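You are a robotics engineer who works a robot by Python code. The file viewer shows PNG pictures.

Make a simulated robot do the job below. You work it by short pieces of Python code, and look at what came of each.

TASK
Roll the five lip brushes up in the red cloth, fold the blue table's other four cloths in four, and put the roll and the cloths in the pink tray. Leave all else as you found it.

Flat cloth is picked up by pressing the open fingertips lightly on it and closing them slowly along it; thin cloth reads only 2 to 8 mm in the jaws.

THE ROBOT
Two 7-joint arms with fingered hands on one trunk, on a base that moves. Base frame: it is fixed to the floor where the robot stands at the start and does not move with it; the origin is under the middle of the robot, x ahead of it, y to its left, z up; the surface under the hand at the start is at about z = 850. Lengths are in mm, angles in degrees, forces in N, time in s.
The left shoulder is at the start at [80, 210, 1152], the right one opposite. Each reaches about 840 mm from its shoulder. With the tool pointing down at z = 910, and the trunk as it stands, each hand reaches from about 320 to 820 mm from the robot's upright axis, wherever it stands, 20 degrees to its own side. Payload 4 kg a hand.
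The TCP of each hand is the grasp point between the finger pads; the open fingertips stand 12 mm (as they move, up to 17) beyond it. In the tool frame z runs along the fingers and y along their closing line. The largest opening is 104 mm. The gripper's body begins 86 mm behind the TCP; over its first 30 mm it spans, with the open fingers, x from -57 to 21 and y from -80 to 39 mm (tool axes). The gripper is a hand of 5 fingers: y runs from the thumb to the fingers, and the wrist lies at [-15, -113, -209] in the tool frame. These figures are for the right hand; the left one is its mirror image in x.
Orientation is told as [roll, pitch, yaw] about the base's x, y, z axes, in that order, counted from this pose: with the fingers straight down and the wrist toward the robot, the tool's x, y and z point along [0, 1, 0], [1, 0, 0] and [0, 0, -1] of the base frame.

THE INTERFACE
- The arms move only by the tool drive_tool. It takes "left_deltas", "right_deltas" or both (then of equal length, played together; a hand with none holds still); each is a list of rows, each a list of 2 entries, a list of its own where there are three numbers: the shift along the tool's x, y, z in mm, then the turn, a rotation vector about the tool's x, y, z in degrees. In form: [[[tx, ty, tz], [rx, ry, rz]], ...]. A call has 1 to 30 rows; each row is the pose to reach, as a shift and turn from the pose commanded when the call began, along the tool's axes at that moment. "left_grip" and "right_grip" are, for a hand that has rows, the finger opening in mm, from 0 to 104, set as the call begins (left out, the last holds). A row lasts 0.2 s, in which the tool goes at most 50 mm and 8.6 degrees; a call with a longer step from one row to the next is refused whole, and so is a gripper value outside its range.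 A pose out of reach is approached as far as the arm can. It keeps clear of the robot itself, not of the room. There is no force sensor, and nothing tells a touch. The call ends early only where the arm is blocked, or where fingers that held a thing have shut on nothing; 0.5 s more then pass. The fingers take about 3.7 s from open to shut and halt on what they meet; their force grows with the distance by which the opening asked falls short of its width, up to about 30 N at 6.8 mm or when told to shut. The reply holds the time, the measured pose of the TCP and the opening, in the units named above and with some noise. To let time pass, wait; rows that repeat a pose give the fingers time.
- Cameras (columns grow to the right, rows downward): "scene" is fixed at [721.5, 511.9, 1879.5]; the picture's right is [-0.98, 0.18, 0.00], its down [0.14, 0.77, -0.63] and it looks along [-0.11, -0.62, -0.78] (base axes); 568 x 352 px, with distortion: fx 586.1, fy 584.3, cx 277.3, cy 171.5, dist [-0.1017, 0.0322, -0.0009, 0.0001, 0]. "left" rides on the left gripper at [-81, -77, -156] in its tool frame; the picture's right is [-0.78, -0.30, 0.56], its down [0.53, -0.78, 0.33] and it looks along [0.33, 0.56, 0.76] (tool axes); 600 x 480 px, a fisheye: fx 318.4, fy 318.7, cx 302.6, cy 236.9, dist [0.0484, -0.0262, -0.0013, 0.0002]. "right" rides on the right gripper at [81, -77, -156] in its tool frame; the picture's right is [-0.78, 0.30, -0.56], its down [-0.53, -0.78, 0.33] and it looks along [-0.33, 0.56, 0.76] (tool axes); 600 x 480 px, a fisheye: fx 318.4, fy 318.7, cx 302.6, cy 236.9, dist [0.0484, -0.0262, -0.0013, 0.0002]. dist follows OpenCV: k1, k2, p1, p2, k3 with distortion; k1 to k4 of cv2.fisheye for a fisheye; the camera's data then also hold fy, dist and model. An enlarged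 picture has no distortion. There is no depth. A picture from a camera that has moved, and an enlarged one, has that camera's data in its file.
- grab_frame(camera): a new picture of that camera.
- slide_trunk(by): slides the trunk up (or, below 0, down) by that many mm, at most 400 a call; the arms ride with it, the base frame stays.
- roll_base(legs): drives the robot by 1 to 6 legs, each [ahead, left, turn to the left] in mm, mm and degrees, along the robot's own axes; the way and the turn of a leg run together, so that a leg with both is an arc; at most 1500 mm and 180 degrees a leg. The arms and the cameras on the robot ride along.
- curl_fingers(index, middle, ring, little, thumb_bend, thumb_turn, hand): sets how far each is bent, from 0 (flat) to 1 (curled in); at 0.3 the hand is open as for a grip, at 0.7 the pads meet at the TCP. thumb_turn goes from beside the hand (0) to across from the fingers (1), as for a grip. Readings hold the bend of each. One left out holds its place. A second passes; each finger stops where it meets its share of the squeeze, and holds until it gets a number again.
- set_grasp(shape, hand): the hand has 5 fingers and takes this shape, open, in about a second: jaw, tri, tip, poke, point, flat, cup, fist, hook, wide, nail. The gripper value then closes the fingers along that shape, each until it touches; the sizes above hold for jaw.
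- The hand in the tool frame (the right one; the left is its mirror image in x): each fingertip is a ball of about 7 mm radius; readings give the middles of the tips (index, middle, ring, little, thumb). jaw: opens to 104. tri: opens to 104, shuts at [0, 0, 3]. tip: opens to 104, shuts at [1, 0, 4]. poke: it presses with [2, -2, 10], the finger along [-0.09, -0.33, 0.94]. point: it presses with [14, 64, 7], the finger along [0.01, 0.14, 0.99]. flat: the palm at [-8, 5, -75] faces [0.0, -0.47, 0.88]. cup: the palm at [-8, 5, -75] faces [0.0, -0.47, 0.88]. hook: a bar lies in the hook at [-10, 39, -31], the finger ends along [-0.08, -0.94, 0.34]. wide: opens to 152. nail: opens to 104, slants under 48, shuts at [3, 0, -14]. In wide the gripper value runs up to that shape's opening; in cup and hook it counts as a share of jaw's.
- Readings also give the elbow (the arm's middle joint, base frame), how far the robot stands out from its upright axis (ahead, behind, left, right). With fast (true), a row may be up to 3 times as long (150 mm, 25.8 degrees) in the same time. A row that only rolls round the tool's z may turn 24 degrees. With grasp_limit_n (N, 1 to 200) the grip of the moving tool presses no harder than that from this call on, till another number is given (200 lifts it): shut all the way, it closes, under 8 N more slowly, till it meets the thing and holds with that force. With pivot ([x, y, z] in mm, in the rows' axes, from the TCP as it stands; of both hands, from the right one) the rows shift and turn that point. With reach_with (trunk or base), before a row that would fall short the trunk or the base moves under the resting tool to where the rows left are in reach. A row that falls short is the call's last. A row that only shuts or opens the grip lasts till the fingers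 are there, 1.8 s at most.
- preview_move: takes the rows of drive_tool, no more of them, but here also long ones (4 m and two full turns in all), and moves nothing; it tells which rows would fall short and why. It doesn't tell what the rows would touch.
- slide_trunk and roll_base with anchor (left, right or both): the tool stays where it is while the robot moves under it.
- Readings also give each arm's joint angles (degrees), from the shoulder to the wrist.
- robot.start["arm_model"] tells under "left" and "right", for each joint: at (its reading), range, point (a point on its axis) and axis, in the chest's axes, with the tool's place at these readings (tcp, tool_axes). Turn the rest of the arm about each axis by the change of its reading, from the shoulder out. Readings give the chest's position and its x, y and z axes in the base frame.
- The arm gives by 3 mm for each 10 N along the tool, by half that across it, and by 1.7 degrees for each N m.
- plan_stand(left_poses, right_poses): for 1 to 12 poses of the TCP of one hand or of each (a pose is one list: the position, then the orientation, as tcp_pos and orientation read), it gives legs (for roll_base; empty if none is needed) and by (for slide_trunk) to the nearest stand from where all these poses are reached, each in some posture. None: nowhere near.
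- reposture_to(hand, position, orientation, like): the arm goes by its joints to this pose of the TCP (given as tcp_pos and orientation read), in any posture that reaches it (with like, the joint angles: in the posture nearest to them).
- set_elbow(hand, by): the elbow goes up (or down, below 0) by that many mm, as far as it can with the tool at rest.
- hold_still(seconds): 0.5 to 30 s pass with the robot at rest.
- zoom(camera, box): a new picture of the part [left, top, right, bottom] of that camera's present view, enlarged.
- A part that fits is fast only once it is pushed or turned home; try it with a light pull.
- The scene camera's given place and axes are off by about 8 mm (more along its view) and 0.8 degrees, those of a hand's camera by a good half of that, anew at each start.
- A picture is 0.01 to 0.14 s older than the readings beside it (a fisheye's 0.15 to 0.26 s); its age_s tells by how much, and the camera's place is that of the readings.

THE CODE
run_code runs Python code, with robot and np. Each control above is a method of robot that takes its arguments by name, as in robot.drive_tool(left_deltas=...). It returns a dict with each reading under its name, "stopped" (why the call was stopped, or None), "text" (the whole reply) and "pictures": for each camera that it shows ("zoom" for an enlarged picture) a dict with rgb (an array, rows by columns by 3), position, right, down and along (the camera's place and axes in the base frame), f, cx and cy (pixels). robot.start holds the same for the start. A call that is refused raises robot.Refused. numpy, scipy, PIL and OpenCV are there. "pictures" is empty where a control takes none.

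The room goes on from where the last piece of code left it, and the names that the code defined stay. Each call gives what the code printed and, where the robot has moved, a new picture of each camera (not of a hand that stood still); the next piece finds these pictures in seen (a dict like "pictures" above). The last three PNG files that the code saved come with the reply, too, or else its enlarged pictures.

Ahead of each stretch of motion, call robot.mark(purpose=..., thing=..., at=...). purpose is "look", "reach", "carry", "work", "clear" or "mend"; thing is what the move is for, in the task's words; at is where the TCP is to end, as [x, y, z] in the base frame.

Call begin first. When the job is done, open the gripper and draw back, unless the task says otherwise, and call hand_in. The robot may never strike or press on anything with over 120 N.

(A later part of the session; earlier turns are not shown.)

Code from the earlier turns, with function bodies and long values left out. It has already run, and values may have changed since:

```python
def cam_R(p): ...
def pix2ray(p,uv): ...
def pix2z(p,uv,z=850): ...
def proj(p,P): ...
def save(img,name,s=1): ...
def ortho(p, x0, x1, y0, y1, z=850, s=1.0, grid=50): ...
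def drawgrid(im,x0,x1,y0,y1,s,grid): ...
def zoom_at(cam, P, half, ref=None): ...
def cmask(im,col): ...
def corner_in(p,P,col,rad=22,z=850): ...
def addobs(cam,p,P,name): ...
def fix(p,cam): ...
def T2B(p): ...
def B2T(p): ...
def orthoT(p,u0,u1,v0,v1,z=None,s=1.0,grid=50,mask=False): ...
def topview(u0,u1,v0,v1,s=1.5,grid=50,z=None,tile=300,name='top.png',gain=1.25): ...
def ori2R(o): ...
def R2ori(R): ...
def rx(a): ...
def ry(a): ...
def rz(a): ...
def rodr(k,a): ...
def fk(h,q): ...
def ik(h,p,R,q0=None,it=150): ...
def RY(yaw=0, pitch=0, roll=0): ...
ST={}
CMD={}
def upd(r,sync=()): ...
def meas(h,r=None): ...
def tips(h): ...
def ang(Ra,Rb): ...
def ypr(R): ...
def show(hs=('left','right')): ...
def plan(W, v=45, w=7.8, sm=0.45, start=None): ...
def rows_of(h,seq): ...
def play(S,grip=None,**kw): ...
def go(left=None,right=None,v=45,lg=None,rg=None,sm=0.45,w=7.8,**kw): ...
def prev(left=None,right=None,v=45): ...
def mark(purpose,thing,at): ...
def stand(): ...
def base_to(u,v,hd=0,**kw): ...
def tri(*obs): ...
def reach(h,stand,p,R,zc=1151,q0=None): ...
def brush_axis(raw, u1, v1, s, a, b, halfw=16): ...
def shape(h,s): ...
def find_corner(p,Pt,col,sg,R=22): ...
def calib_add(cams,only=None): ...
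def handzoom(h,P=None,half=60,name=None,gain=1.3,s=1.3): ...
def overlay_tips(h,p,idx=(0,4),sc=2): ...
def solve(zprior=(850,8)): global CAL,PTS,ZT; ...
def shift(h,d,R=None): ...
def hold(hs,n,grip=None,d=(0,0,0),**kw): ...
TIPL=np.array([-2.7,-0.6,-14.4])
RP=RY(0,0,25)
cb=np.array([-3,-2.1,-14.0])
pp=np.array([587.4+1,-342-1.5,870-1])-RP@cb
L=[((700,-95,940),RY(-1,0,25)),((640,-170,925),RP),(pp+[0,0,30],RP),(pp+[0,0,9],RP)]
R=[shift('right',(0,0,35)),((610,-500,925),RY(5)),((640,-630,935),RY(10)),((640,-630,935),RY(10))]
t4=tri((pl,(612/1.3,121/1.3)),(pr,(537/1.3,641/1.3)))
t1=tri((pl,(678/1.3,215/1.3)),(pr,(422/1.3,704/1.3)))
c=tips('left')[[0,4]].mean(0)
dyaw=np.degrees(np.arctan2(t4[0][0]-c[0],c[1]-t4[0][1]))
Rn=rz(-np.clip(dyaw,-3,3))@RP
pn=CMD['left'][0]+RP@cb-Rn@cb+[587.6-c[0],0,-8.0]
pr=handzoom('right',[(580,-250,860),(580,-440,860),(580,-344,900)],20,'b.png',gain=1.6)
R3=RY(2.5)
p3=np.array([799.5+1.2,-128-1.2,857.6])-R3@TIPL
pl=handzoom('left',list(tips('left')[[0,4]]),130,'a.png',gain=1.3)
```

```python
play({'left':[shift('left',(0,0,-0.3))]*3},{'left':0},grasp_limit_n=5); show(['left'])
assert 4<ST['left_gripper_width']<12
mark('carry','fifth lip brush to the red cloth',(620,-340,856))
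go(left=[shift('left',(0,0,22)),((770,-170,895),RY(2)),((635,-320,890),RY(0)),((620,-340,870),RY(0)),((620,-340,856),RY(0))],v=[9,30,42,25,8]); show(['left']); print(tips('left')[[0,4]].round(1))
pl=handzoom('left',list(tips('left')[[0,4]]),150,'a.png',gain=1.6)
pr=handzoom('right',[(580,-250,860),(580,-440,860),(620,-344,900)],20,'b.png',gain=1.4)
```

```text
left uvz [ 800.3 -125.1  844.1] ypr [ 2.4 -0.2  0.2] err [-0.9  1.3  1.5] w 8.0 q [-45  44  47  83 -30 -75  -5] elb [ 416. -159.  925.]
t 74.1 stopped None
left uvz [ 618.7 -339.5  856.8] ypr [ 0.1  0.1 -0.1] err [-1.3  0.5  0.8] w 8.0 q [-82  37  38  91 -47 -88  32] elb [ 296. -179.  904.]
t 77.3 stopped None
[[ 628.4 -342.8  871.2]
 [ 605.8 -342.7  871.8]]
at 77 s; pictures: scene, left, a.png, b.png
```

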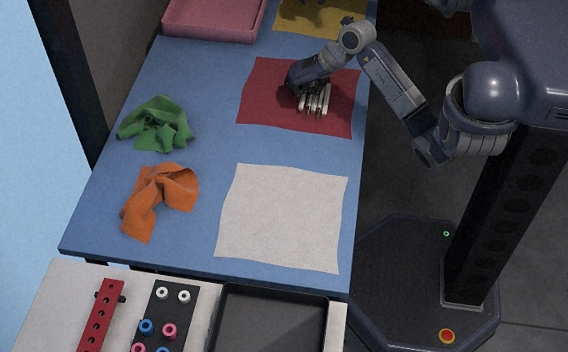

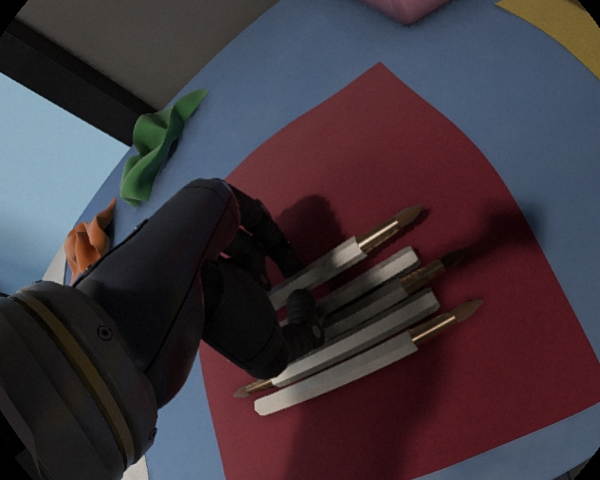

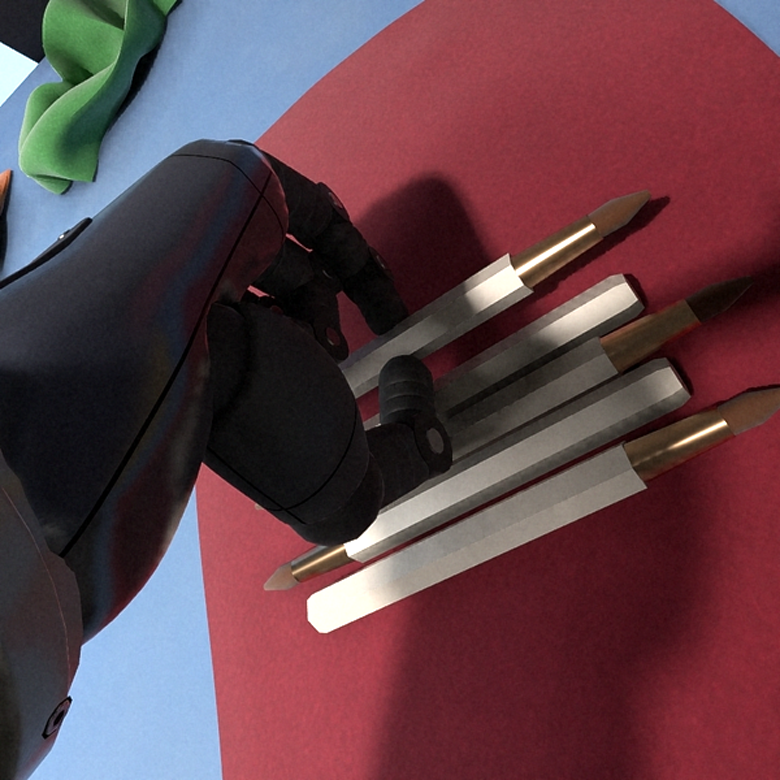

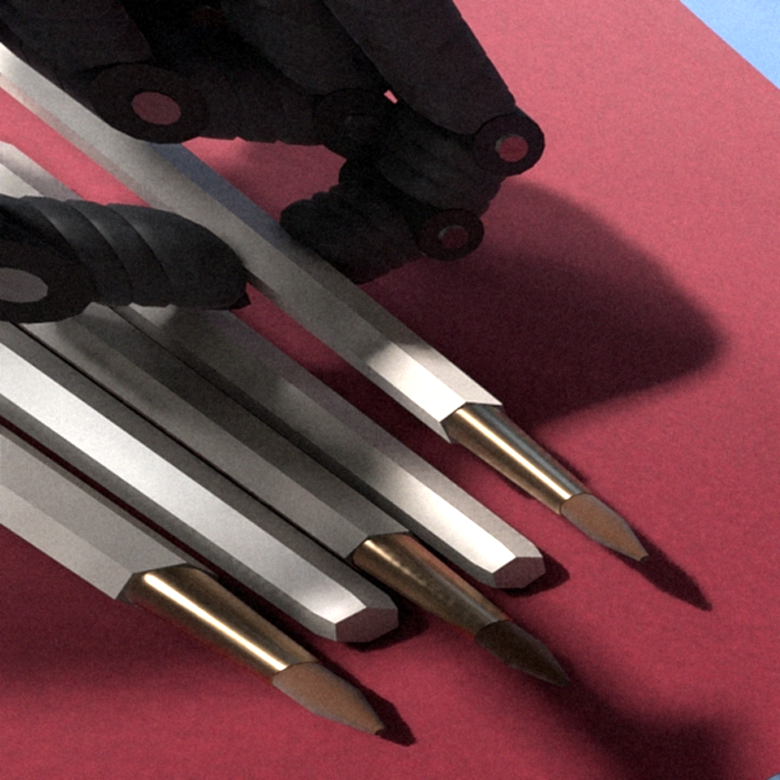

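```python
mark('clear','fifth lip brush',(620,-340,890))
hold(['left'],1,20)
pl=handzoom('left',list(tips('left')[[0,4]]),150,'a.png',gain=1.6)
for su in (60,120,180):
  for zc in (1151,1250,1330):
    o=[]
    for h,p,R in [('right',(505,-453,861),RY(0,0,10)),('right',(645,-453,878),RY(0,20,10)),('right',(625,-335,862),RY(0,-25)),('right',(640,-335,880),RY(0,45)),('right',(640,-335,880),RY(0,70)),('right',(700,-335,880),RY(0,55)),('right',(750,-453,861),RY(0,0,10))]:
        q,e,pts=reach(h,(su,-300,0),p,R,zc=zc); o.append(f'{e:4.0f}/{q[5]:4.0f}/{q[3]:3.0f}')
    print(su,zc,o)
```

```text
60 1151 ['   0/ -85/120', '   0/ -85/ 70', '   0/ -71/ 98', '   0/ -97/ 16', '  56/-105/  4', '  57/ -92/  4', '   0/ -61/ 59']
60 1250 ['   0/ -67/110', '   0/ -75/ 64', '   0/ -54/ 86', '   4/ -84/  4', '  68/ -94/  4', '  66/ -81/  4', '   0/ -48/ 50']
60 1330 ['   0/ -50/ 98', '   0/ -64/ 54', '   0/ -15/ 71', '  19/ -74/  4', '  84/ -84/  4', '  80/ -72/  4', '   0/ -35/ 34']
120 1151 ['   0/ -87/132', '   0/ -89/ 87', '   0/ -75/109', '   0/-102/ 48', '  17/-111/  4', '  19/ -99/  4', '   0/ -68/ 77']
120 1250 ['   0/ -60/120', '   0/ -80/ 81', '   0/ -46/ 96', '   0/ -92/ 41', '  31/ -99/  4', '  29/ -88/  4', '   0/ -55/ 69']
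120 1330 ['   0/ -47/107', '   0/ -69/ 72', '   0/ -37/ 81', '   0/ -82/ 27', '  49/ -89/  4', '  45/ -78/  4', '   0/ -42/ 57']
180 1151 ['   0/ -79/142', '   0/ -93/102', '   0/ -71/118', '   0/-104/ 68', '   0/-113/ 32', '   0/-106/ 30', '   0/ -74/ 93']
180 1250 ['   0/ -57/128', '   0/ -84/ 95', '   0/ -62/104', '   0/ -96/ 62', '   0/-105/ 14', '   0/ -95/ 17', '   0/ -61/ 84']
180 1330 ['   0/ -57/113', '   0/ -74/ 86', '   0/ -55/ 89', '   0/ -87/ 52', '  15/ -94/  4', '  10/ -83/  4', '   0/ -48/ 73']
at 79 s; pictures: scene, left, a.png
```

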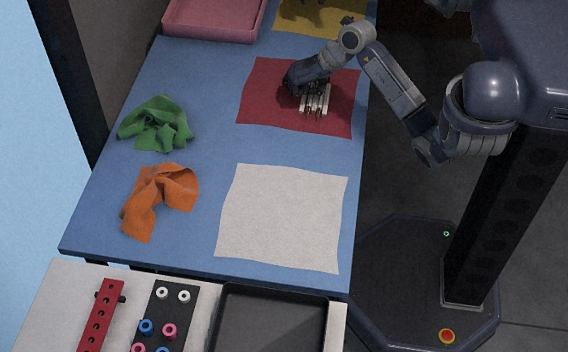

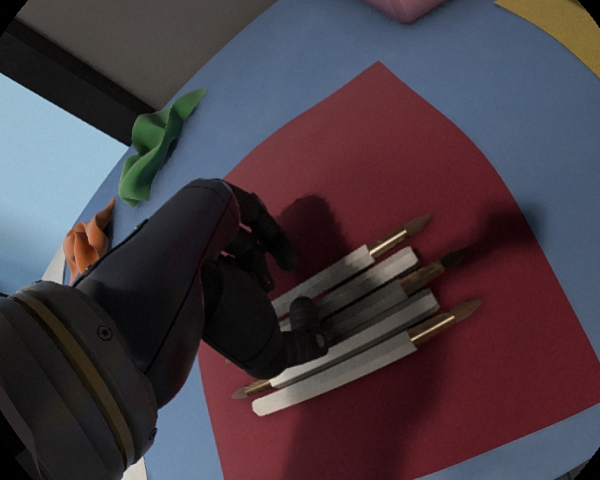

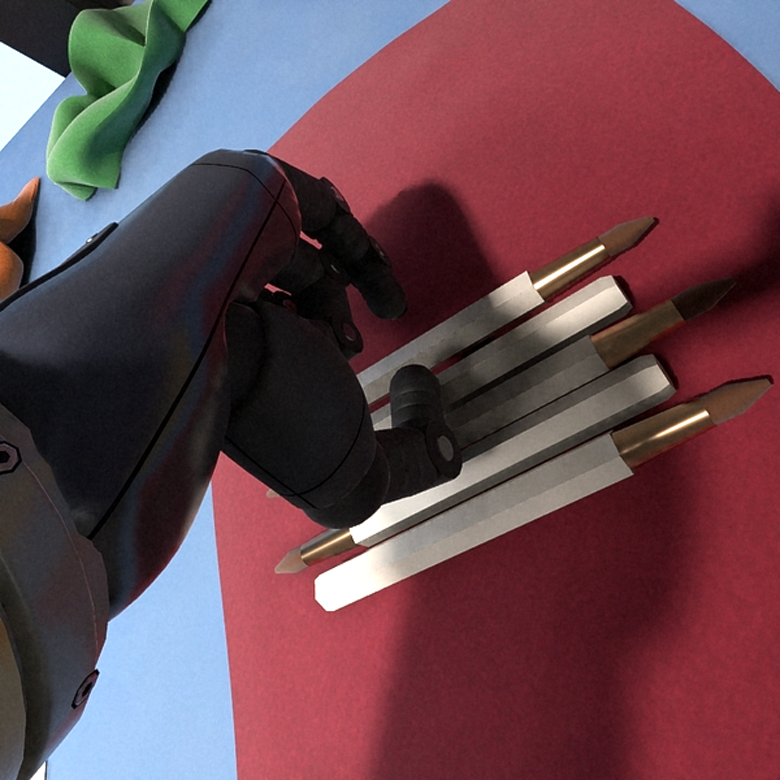

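```python
def trunk(by,**kw):
    r=robot.slide_trunk(by=by,**kw); upd(r,('left','right')); print('chest',ST['chest position'],r['stopped']); return r
mark('reach','near corners of the red cloth',(515,-231,875))
trunk(100); shape('left','tip'); base_to(188,-320,0); show()
RLc=RY(0,-1.5,-10); RRc=RY(0,-1.5,10)
L=[((540,-260,940),RY(0,0,-6)),((516,-231,880),RLc)]; R=[((540,-520,950),RY(3,0,8)),((513,-453,880),RRc)]
prev(L,R)
```

```text
chest [119.0, -279.3, 1251.7] None
stand (np.float64(187.3), np.float64(-320.1), -0.5) None
left uvz [ 600.1 -443.8  957.1] ypr [-0.4  0.1 -0.2] err [0. 0. 0.] w 96.7 q [-82  38  39  91 -47 -88  31] elb [ 277. -281. 1004.]
right uvz [ 616.3 -732.8 1036.3] ypr [ 9.4 -0.2  0. ] err [0. 0. 0.] w 31.2 q [ 87  55 -59 105  64 -87 -10] elb [ 261. -770. 1070.]
t 83.5 stopped None
every row is in reach
left fingertips at the last pose, as now bent (base frame): [[461.0, -413.0, 880.0], [407.0, -375.0, 926.0], [410.0, -358.0, 930.0], [413.0, -345.0, 934.0], [350.0, -373.0, 876.0]]
right fingertips at the last pose, as now bent (base frame): [[348.0, -608.0, 876.0], [316.0, -615.0, 925.0], [308.0, -630.0, 929.0], [302.0, -642.0, 934.0], [306.0, -592.0, 876.0]]
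at 84 s; pictures: scene, right, left
```

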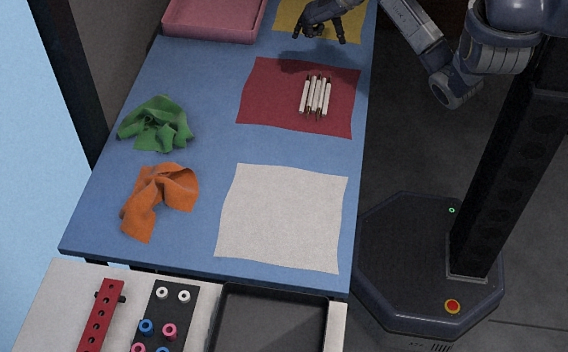

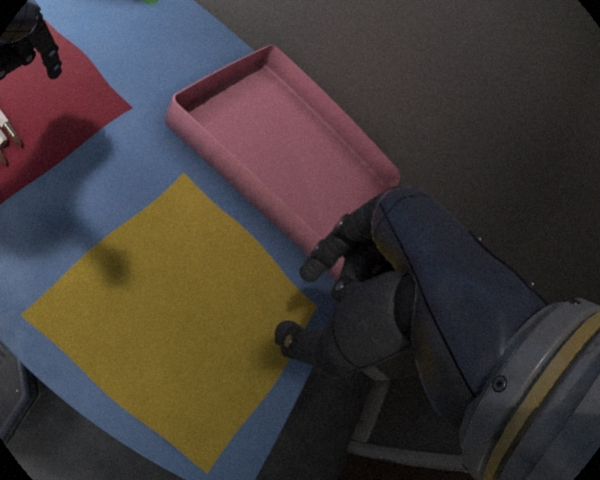

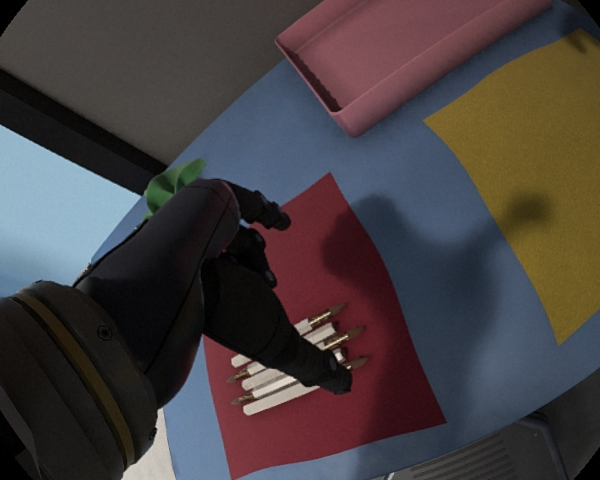

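```python
pr=handzoom('right',[(450,-560,850),(450,-900,850),(1070,-900,900),(1070,-500,900),(780,-500,850)],10)
pl=handzoom('left',[(760,-500,850),(1070,-500,900),(1000,-900,900),(760,-900,850)],10)
f=lambda im:np.clip(im*1.5,0,255).astype(np.uint8)
save(f(orthoT(pr,430,1100,-960,-470,s=1.6)),'a.png')
save(np.hstack([f(orthoT(pr,760,1100,-960,-490,z=899,s=1.6)),f(orthoT(pl,760,1100,-960,-490,z=899,s=1.6))]),'b.png')
raw=topview(470,790,-490,-200,s=3,z=ZT+1,name='c.png',tile=200,grid=20)
```

```text
at 91 s; pictures: a.png, b.png, c.png
```

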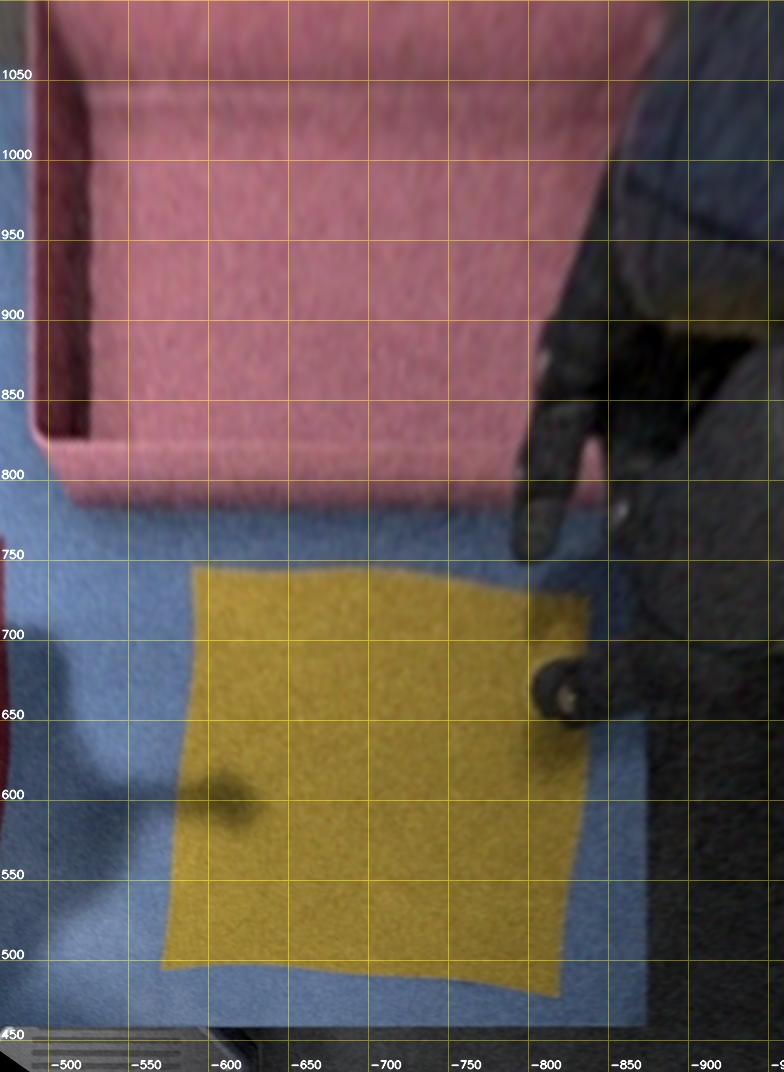

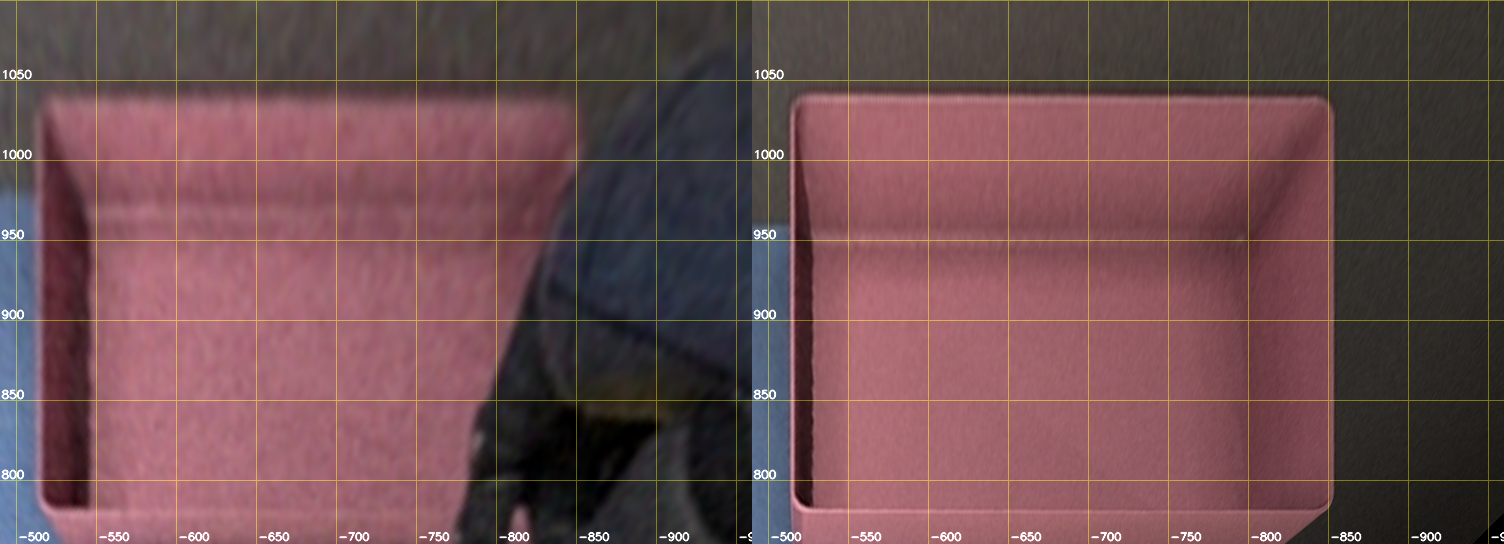

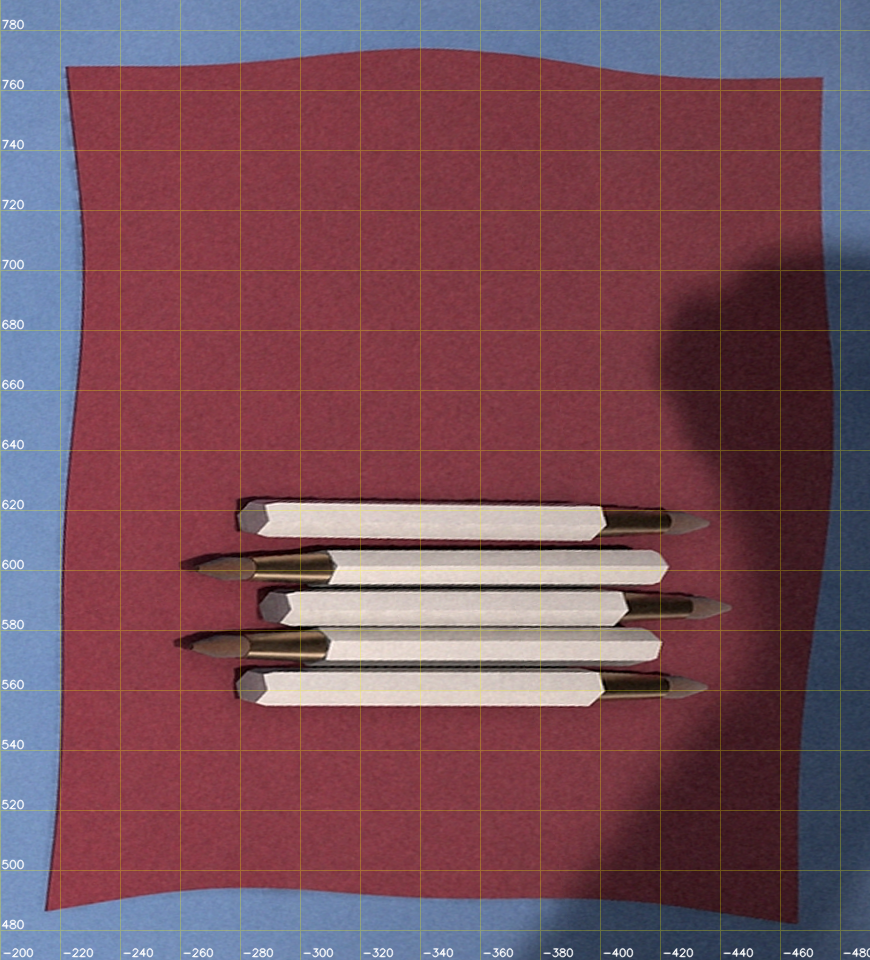

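```python
mark('reach','near corners of the red cloth',(518.5,-233,860))
L=[((540,-260,940),RY(0,0,-6)),((518.5,-233,885),RLc),((518.5,-233,866),RLc),((518.5,-233,860),RLc)]; R=[((540,-520,950),RY(3,0,8)),((513,-453,885),RRc),((513,-453,866),RRc),((513,-453,860),RRc)]
go(L,R,v=[35,28,12,4],lg=30,rg=30); show(); print(tips('left')[[0,4]].round(1),tips('right')[[0,4]].round(1))
def both(half=110,name='a.png',gain=1.5,s=1.2):
    global pl,pr
    pl=handzoom('left',list(tips('left')[[0,4]]),half); pr=handzoom('right',list(tips('right')[[0,4]]),half)
    save(np.clip(np.hstack([pl['rgb'],pr['rgb']])*gain,0,255).astype(np.uint8),name,s)
both()
```

```text
left uvz [ 517.7 -232.2  863.2] ypr [ -0.2  -1.6 -10.1] err [-0.8  0.8  3.2] w 30.8 q [-83 -34  35 125 -10 -68  63] elb [ 235.   67. 1011.]
right uvz [ 512.1 -451.9  862.3] ypr [ 0.2 -1.4  9.9] err [-0.9  1.1  2.3] w 31.4 q [  92   48 -142  128   -4  -61   71] elb [ 244. -764. 1064.]
t 95.2 stopped None
[[ 540.  -233.3  861.8]
 [ 495.7 -232.   859.5]] [[ 533.7 -450.7  858.8]
 [ 489.9 -451.   858.2]]
at 95 s; pictures: scene, right, left, a.png
```

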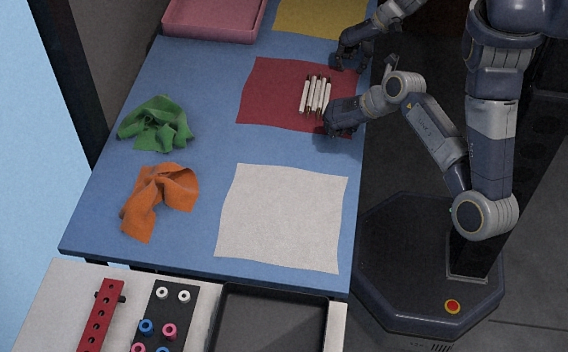

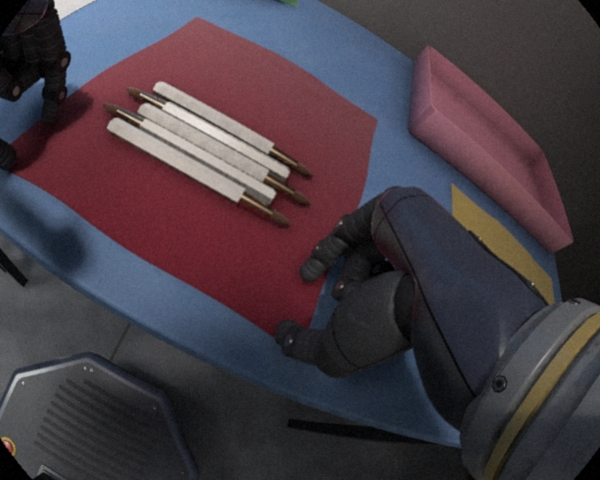

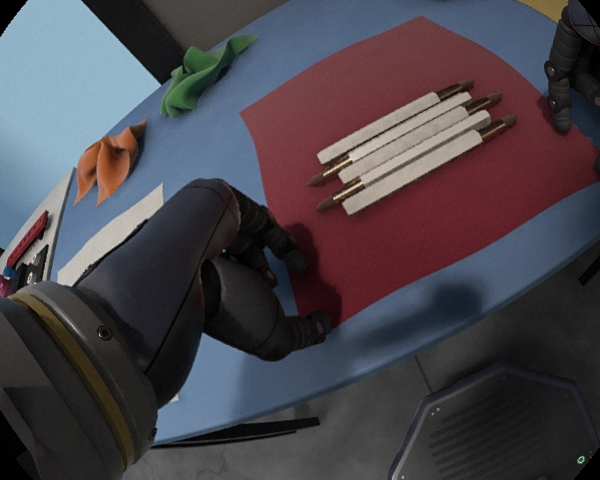

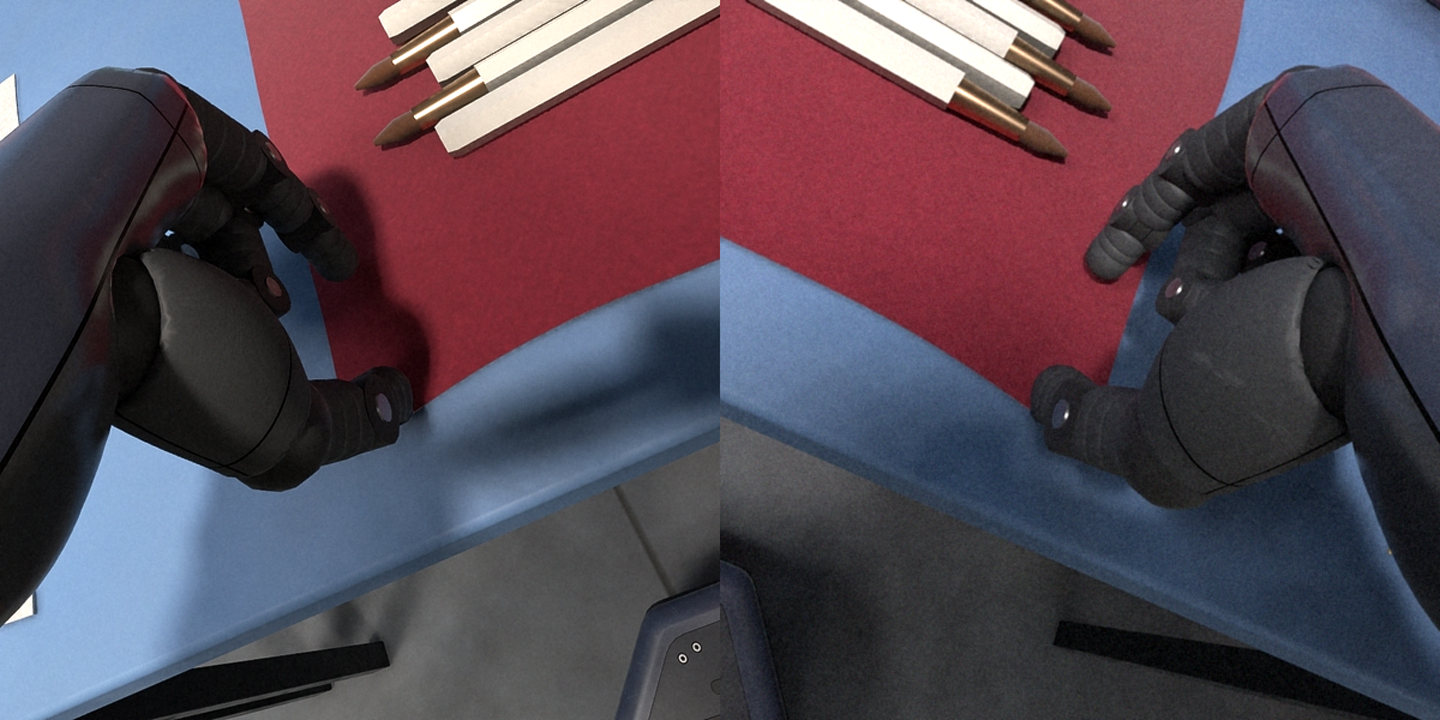

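```python
print(ST['left_fingertips'],ST['right_fingertips'])
go([shift('left',(0,0,-2.5),RY(0,1,-10))],[shift('right',(0,0,-1.2),RY(0,-1,10))],v=4); show(); print(tips('left')[[0,4]].round(1),tips('right')[[0,4]].round(1))
both(name='b.png')
```

```text
[[-0.6, 22.2, 2.2], [9.0, -4.1, -47.1], [25.4, -6.5, -55.9], [36.8, -8.7, -61.7], [0.7, -22.1, 3.0]] [[0.4, 21.5, 4.2], [-9.3, -3.2, -47.9], [-25.0, -7.7, -54.7], [-36.9, -7.7, -62.3], [0.3, -22.3, 3.7]]
left uvz [ 517.8 -232.4  861.8] ypr [ -0.2   0.8 -10.4] err [-0.7  0.6  4.3] w 31.0 q [-83 -32  38 125  -5 -69  60] elb [ 237.   62. 1007.]
right uvz [ 512.4 -451.4  862.5] ypr [ 0.1 -1.  10.1] err [-0.6  1.6  3.7] w 29.8 q [  88   50 -141  127   -3  -61   74] elb [ 261. -771. 1072.]
t 96.1 stopped None
[[ 538.5 -233.5  859.4]
 [ 495.7 -232.2  859. ]] [[ 533.9 -450.2  858.8]
 [ 490.1 -450.5  858.5]]
at 97 s; pictures: scene, left, b.png
```

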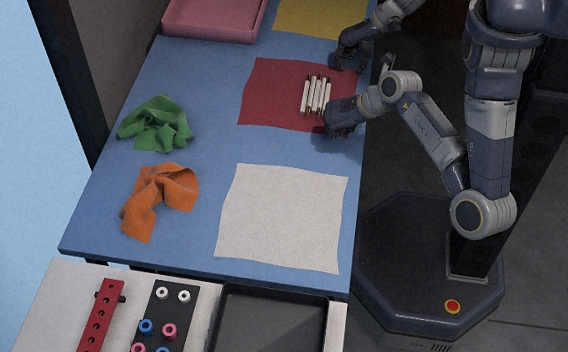

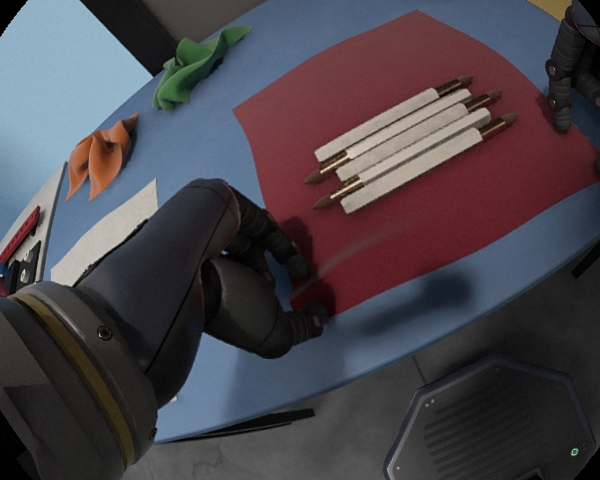

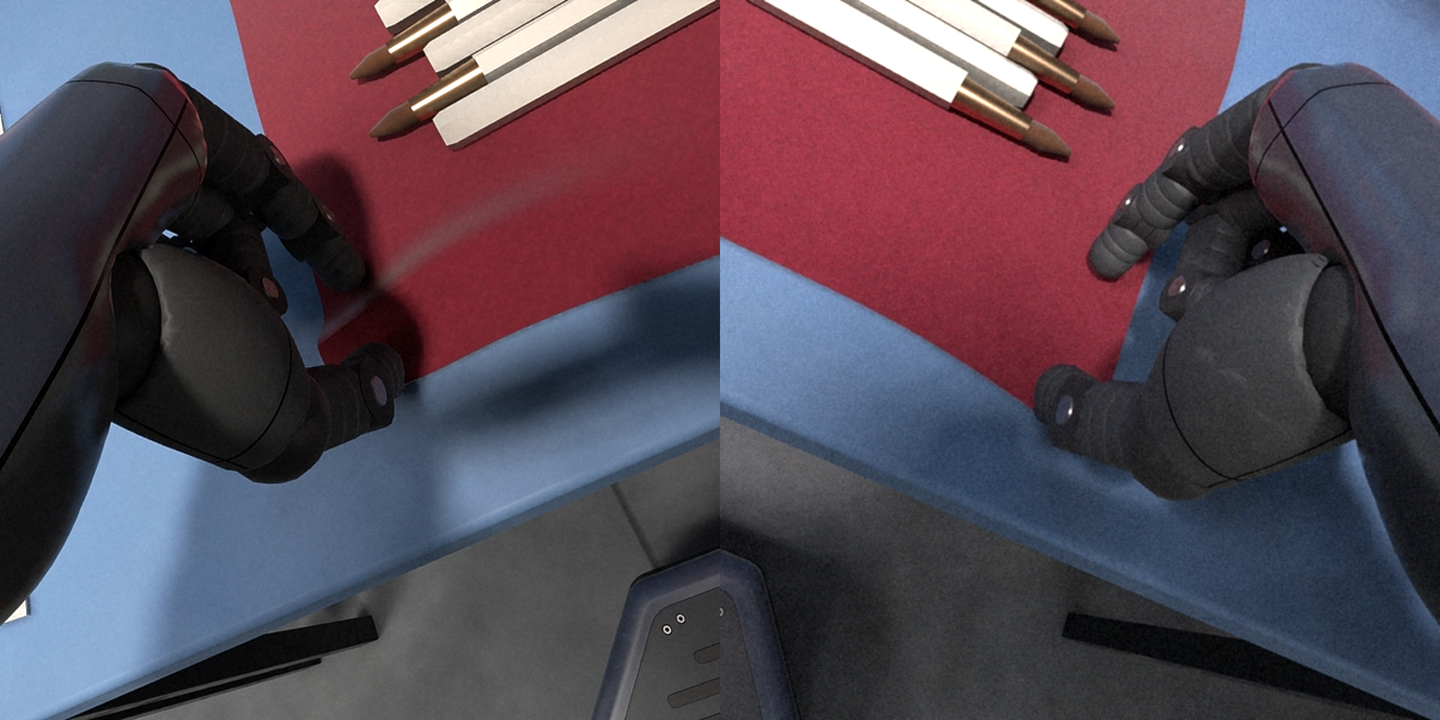

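```python
hold(['left','right'],6,0,d=(13,0,0.5),grasp_limit_n=15); show(); print(tips('left')[[0,4]].round(1),tips('right')[[0,4]].round(1))
both()
```

```text
left uvz [ 531.4 -231.3  860.2] ypr [ -0.1   0.7 -10.3] err [-0.1  1.7  2.2] w 10.1 q [-84 -30  41 123  -4 -69  57] elb [ 240.   52. 1000.]
right uvz [ 525.4 -451.3  862.8] ypr [ 0.1 -1.1 10.2] err [-0.6  1.7  3.5] w 0.0 q [  86   50 -137  126   -1  -61   73] elb [ 267. -769. 1069.]
t 98.2 stopped None
[[ 538.3 -236.1  858.9]
 [ 524.5 -234.4  859.8]] [[ 531.7 -449.4  858.4]
 [ 515.9 -450.1  858.7]]
at 98 s; pictures: scene, right, left, a.png
```

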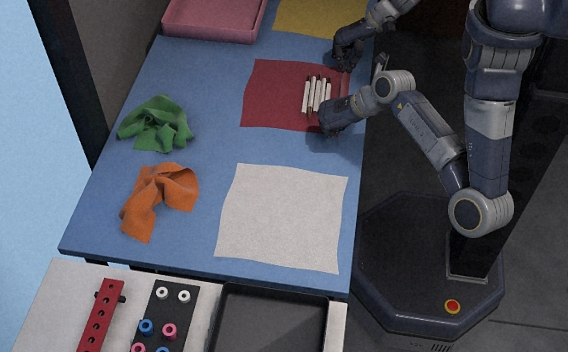

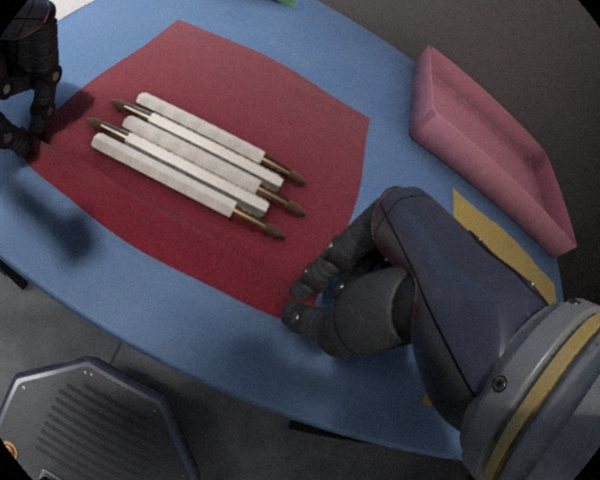

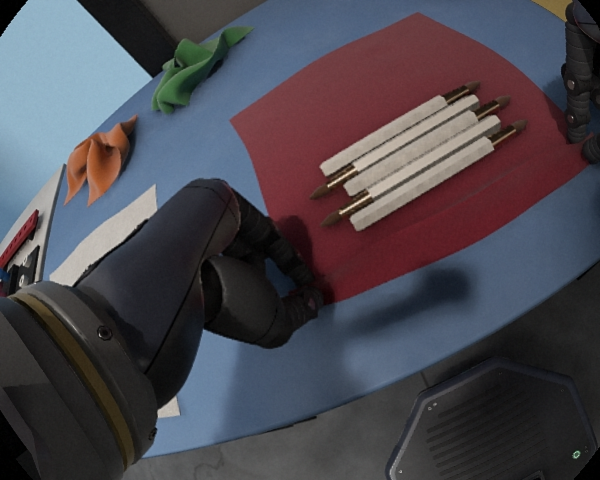

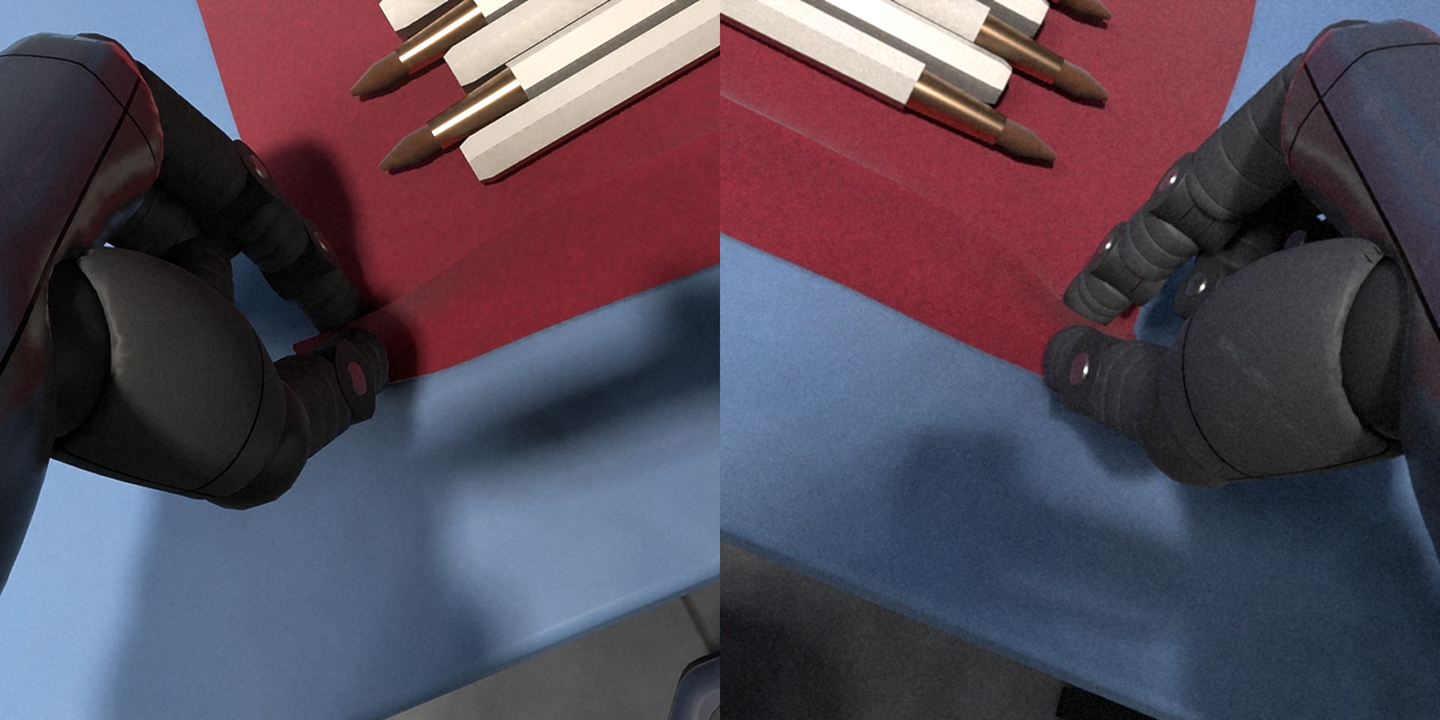

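```python
both(25,gain=2.2)
a=handzoom('left',[tips('right')[0],tips('right')[4]],25); b=handzoom('right',[tips('left')[0],tips('left')[4]],25)
save(np.clip(np.hstack([b['rgb'],a['rgb']])*2.0,0,255).astype(np.uint8),'b.png',1.2)
raw=topview(470,790,-490,-200,s=3,z=ZT+1,name='c.png',tile=200,grid=20)
print(ST['left_fingertips'],ST['right_fingertips'],ST['left_bend'],ST['right_bend'])
```

```text
[[-4.5, 7.0, 2.1], [7.9, -2.0, -58.9], [25.3, -4.2, -66.3], [37.6, -5.1, -70.7], [-3.0, -6.8, 1.0]] [[1.1, 6.2, 4.8], [-9.4, -4.0, -47.1], [-25.0, -7.7, -54.7], [-36.9, -7.7, -62.3], [0.5, -9.6, 4.1]] [0.71, 1.0, 1.0, 1.0, 0.67, 1.0] [0.67, 0.93, 0.95, 0.96, 0.7, 1.0]
at 98 s; pictures: a.png, b.png, c.png
```

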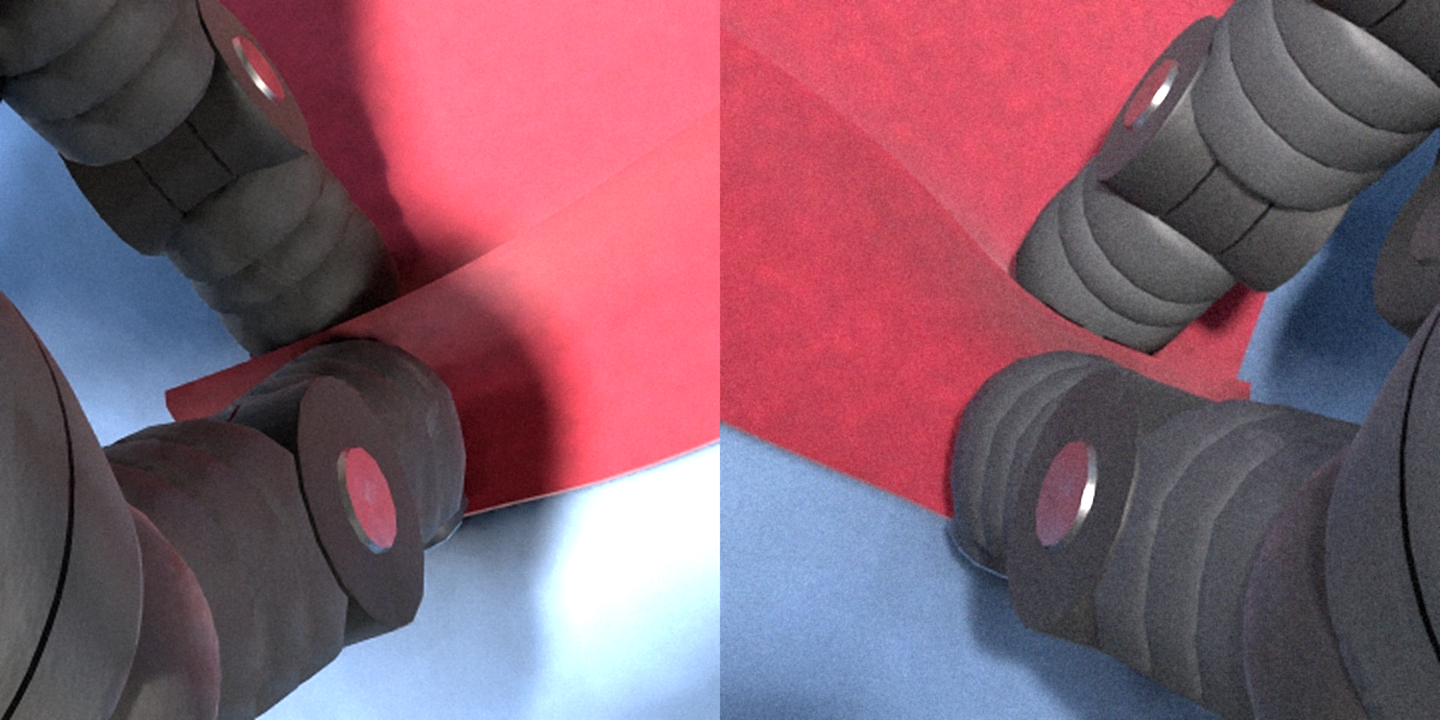

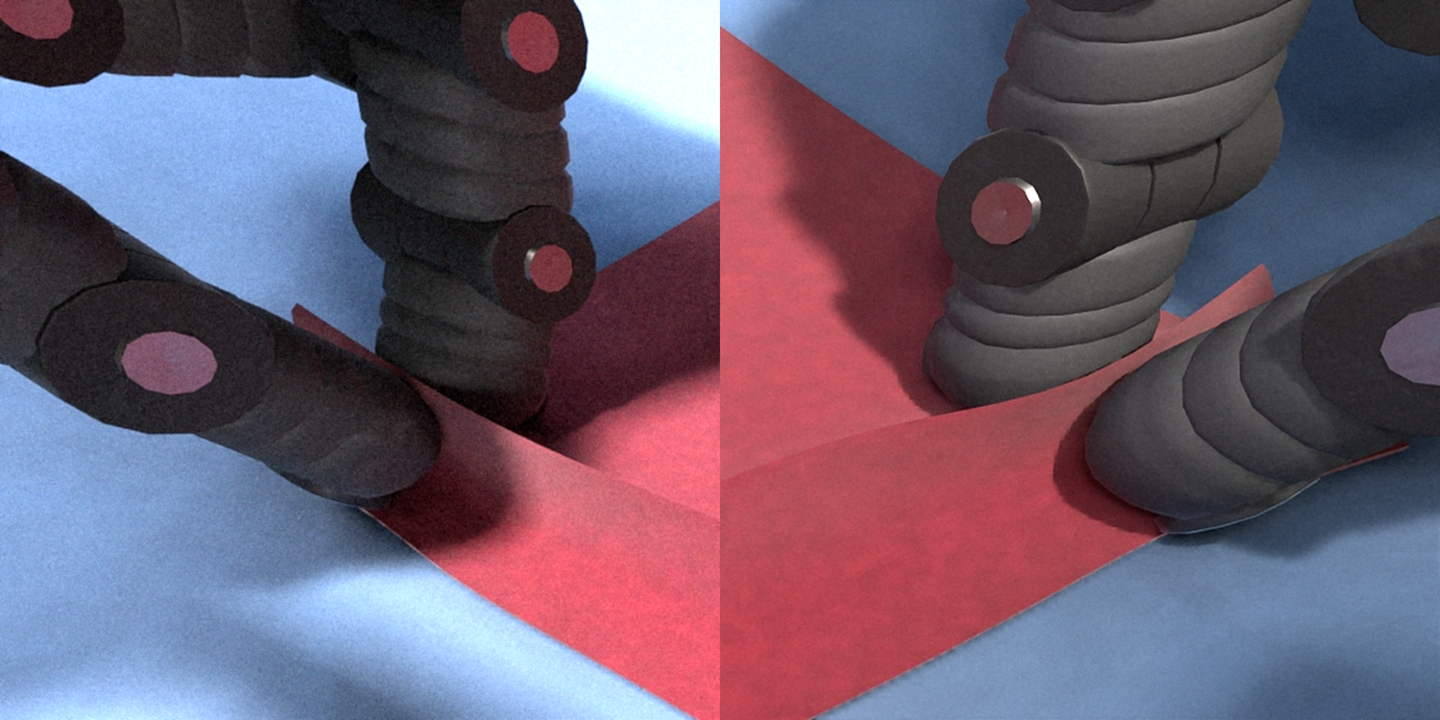

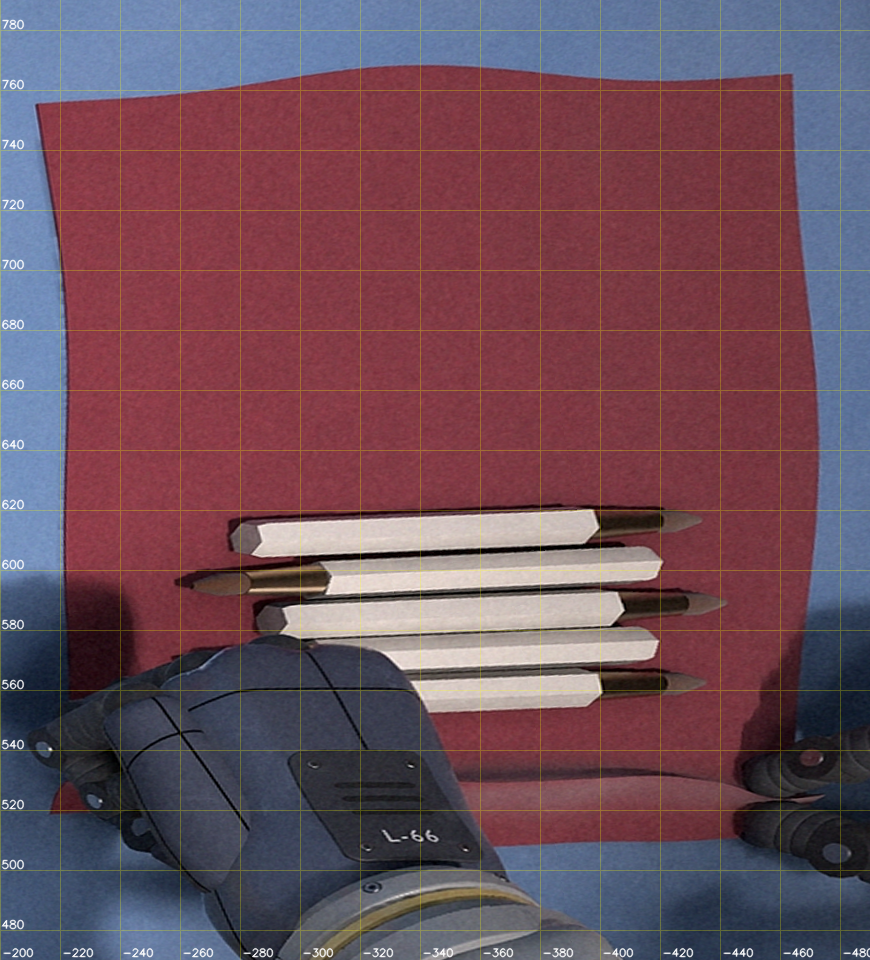

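```python
mark('work','roll the red cloth over the lip brushes',(640,-234,880))
def LRpath(pts,vl=-233,vr=-453,dl=0,dr=0,roll=10):
    return [((u+dl,vl,z),RY(0,p,-roll)) for u,z,p in pts],[((u+dr,vr,z),RY(0,p,roll)) for u,z,p in pts]
L,R=LRpath([(533,880,2),(555,900,8),(585,906,14)],vl=-232,dl=2)
go(L,R,v=[10,14,14]); show(); both()
raw=topview(470,790,-490,-200,s=3,z=ZT+1,name='c.png',tile=200,grid=20)
```

```text
left uvz [ 586.6 -230.7  906.4] ypr [  0.  14. -10.] err [-0.4  1.3  0.4] w 8.4 q [-74  19  69 115 -11 -97   4] elb [ 274. -204.  966.]
right uvz [ 585.3 -452.6  906. ] ypr [ 0.1 14.1 10. ] err [ 0.3  0.4 -0. ] w 0.0 q [ 61  52 -98 116  39 -79  58] elb [ 362. -749. 1070.]
t 100.3 stopped None
at 100 s; pictures: scene, right, left, a.png, c.png
```

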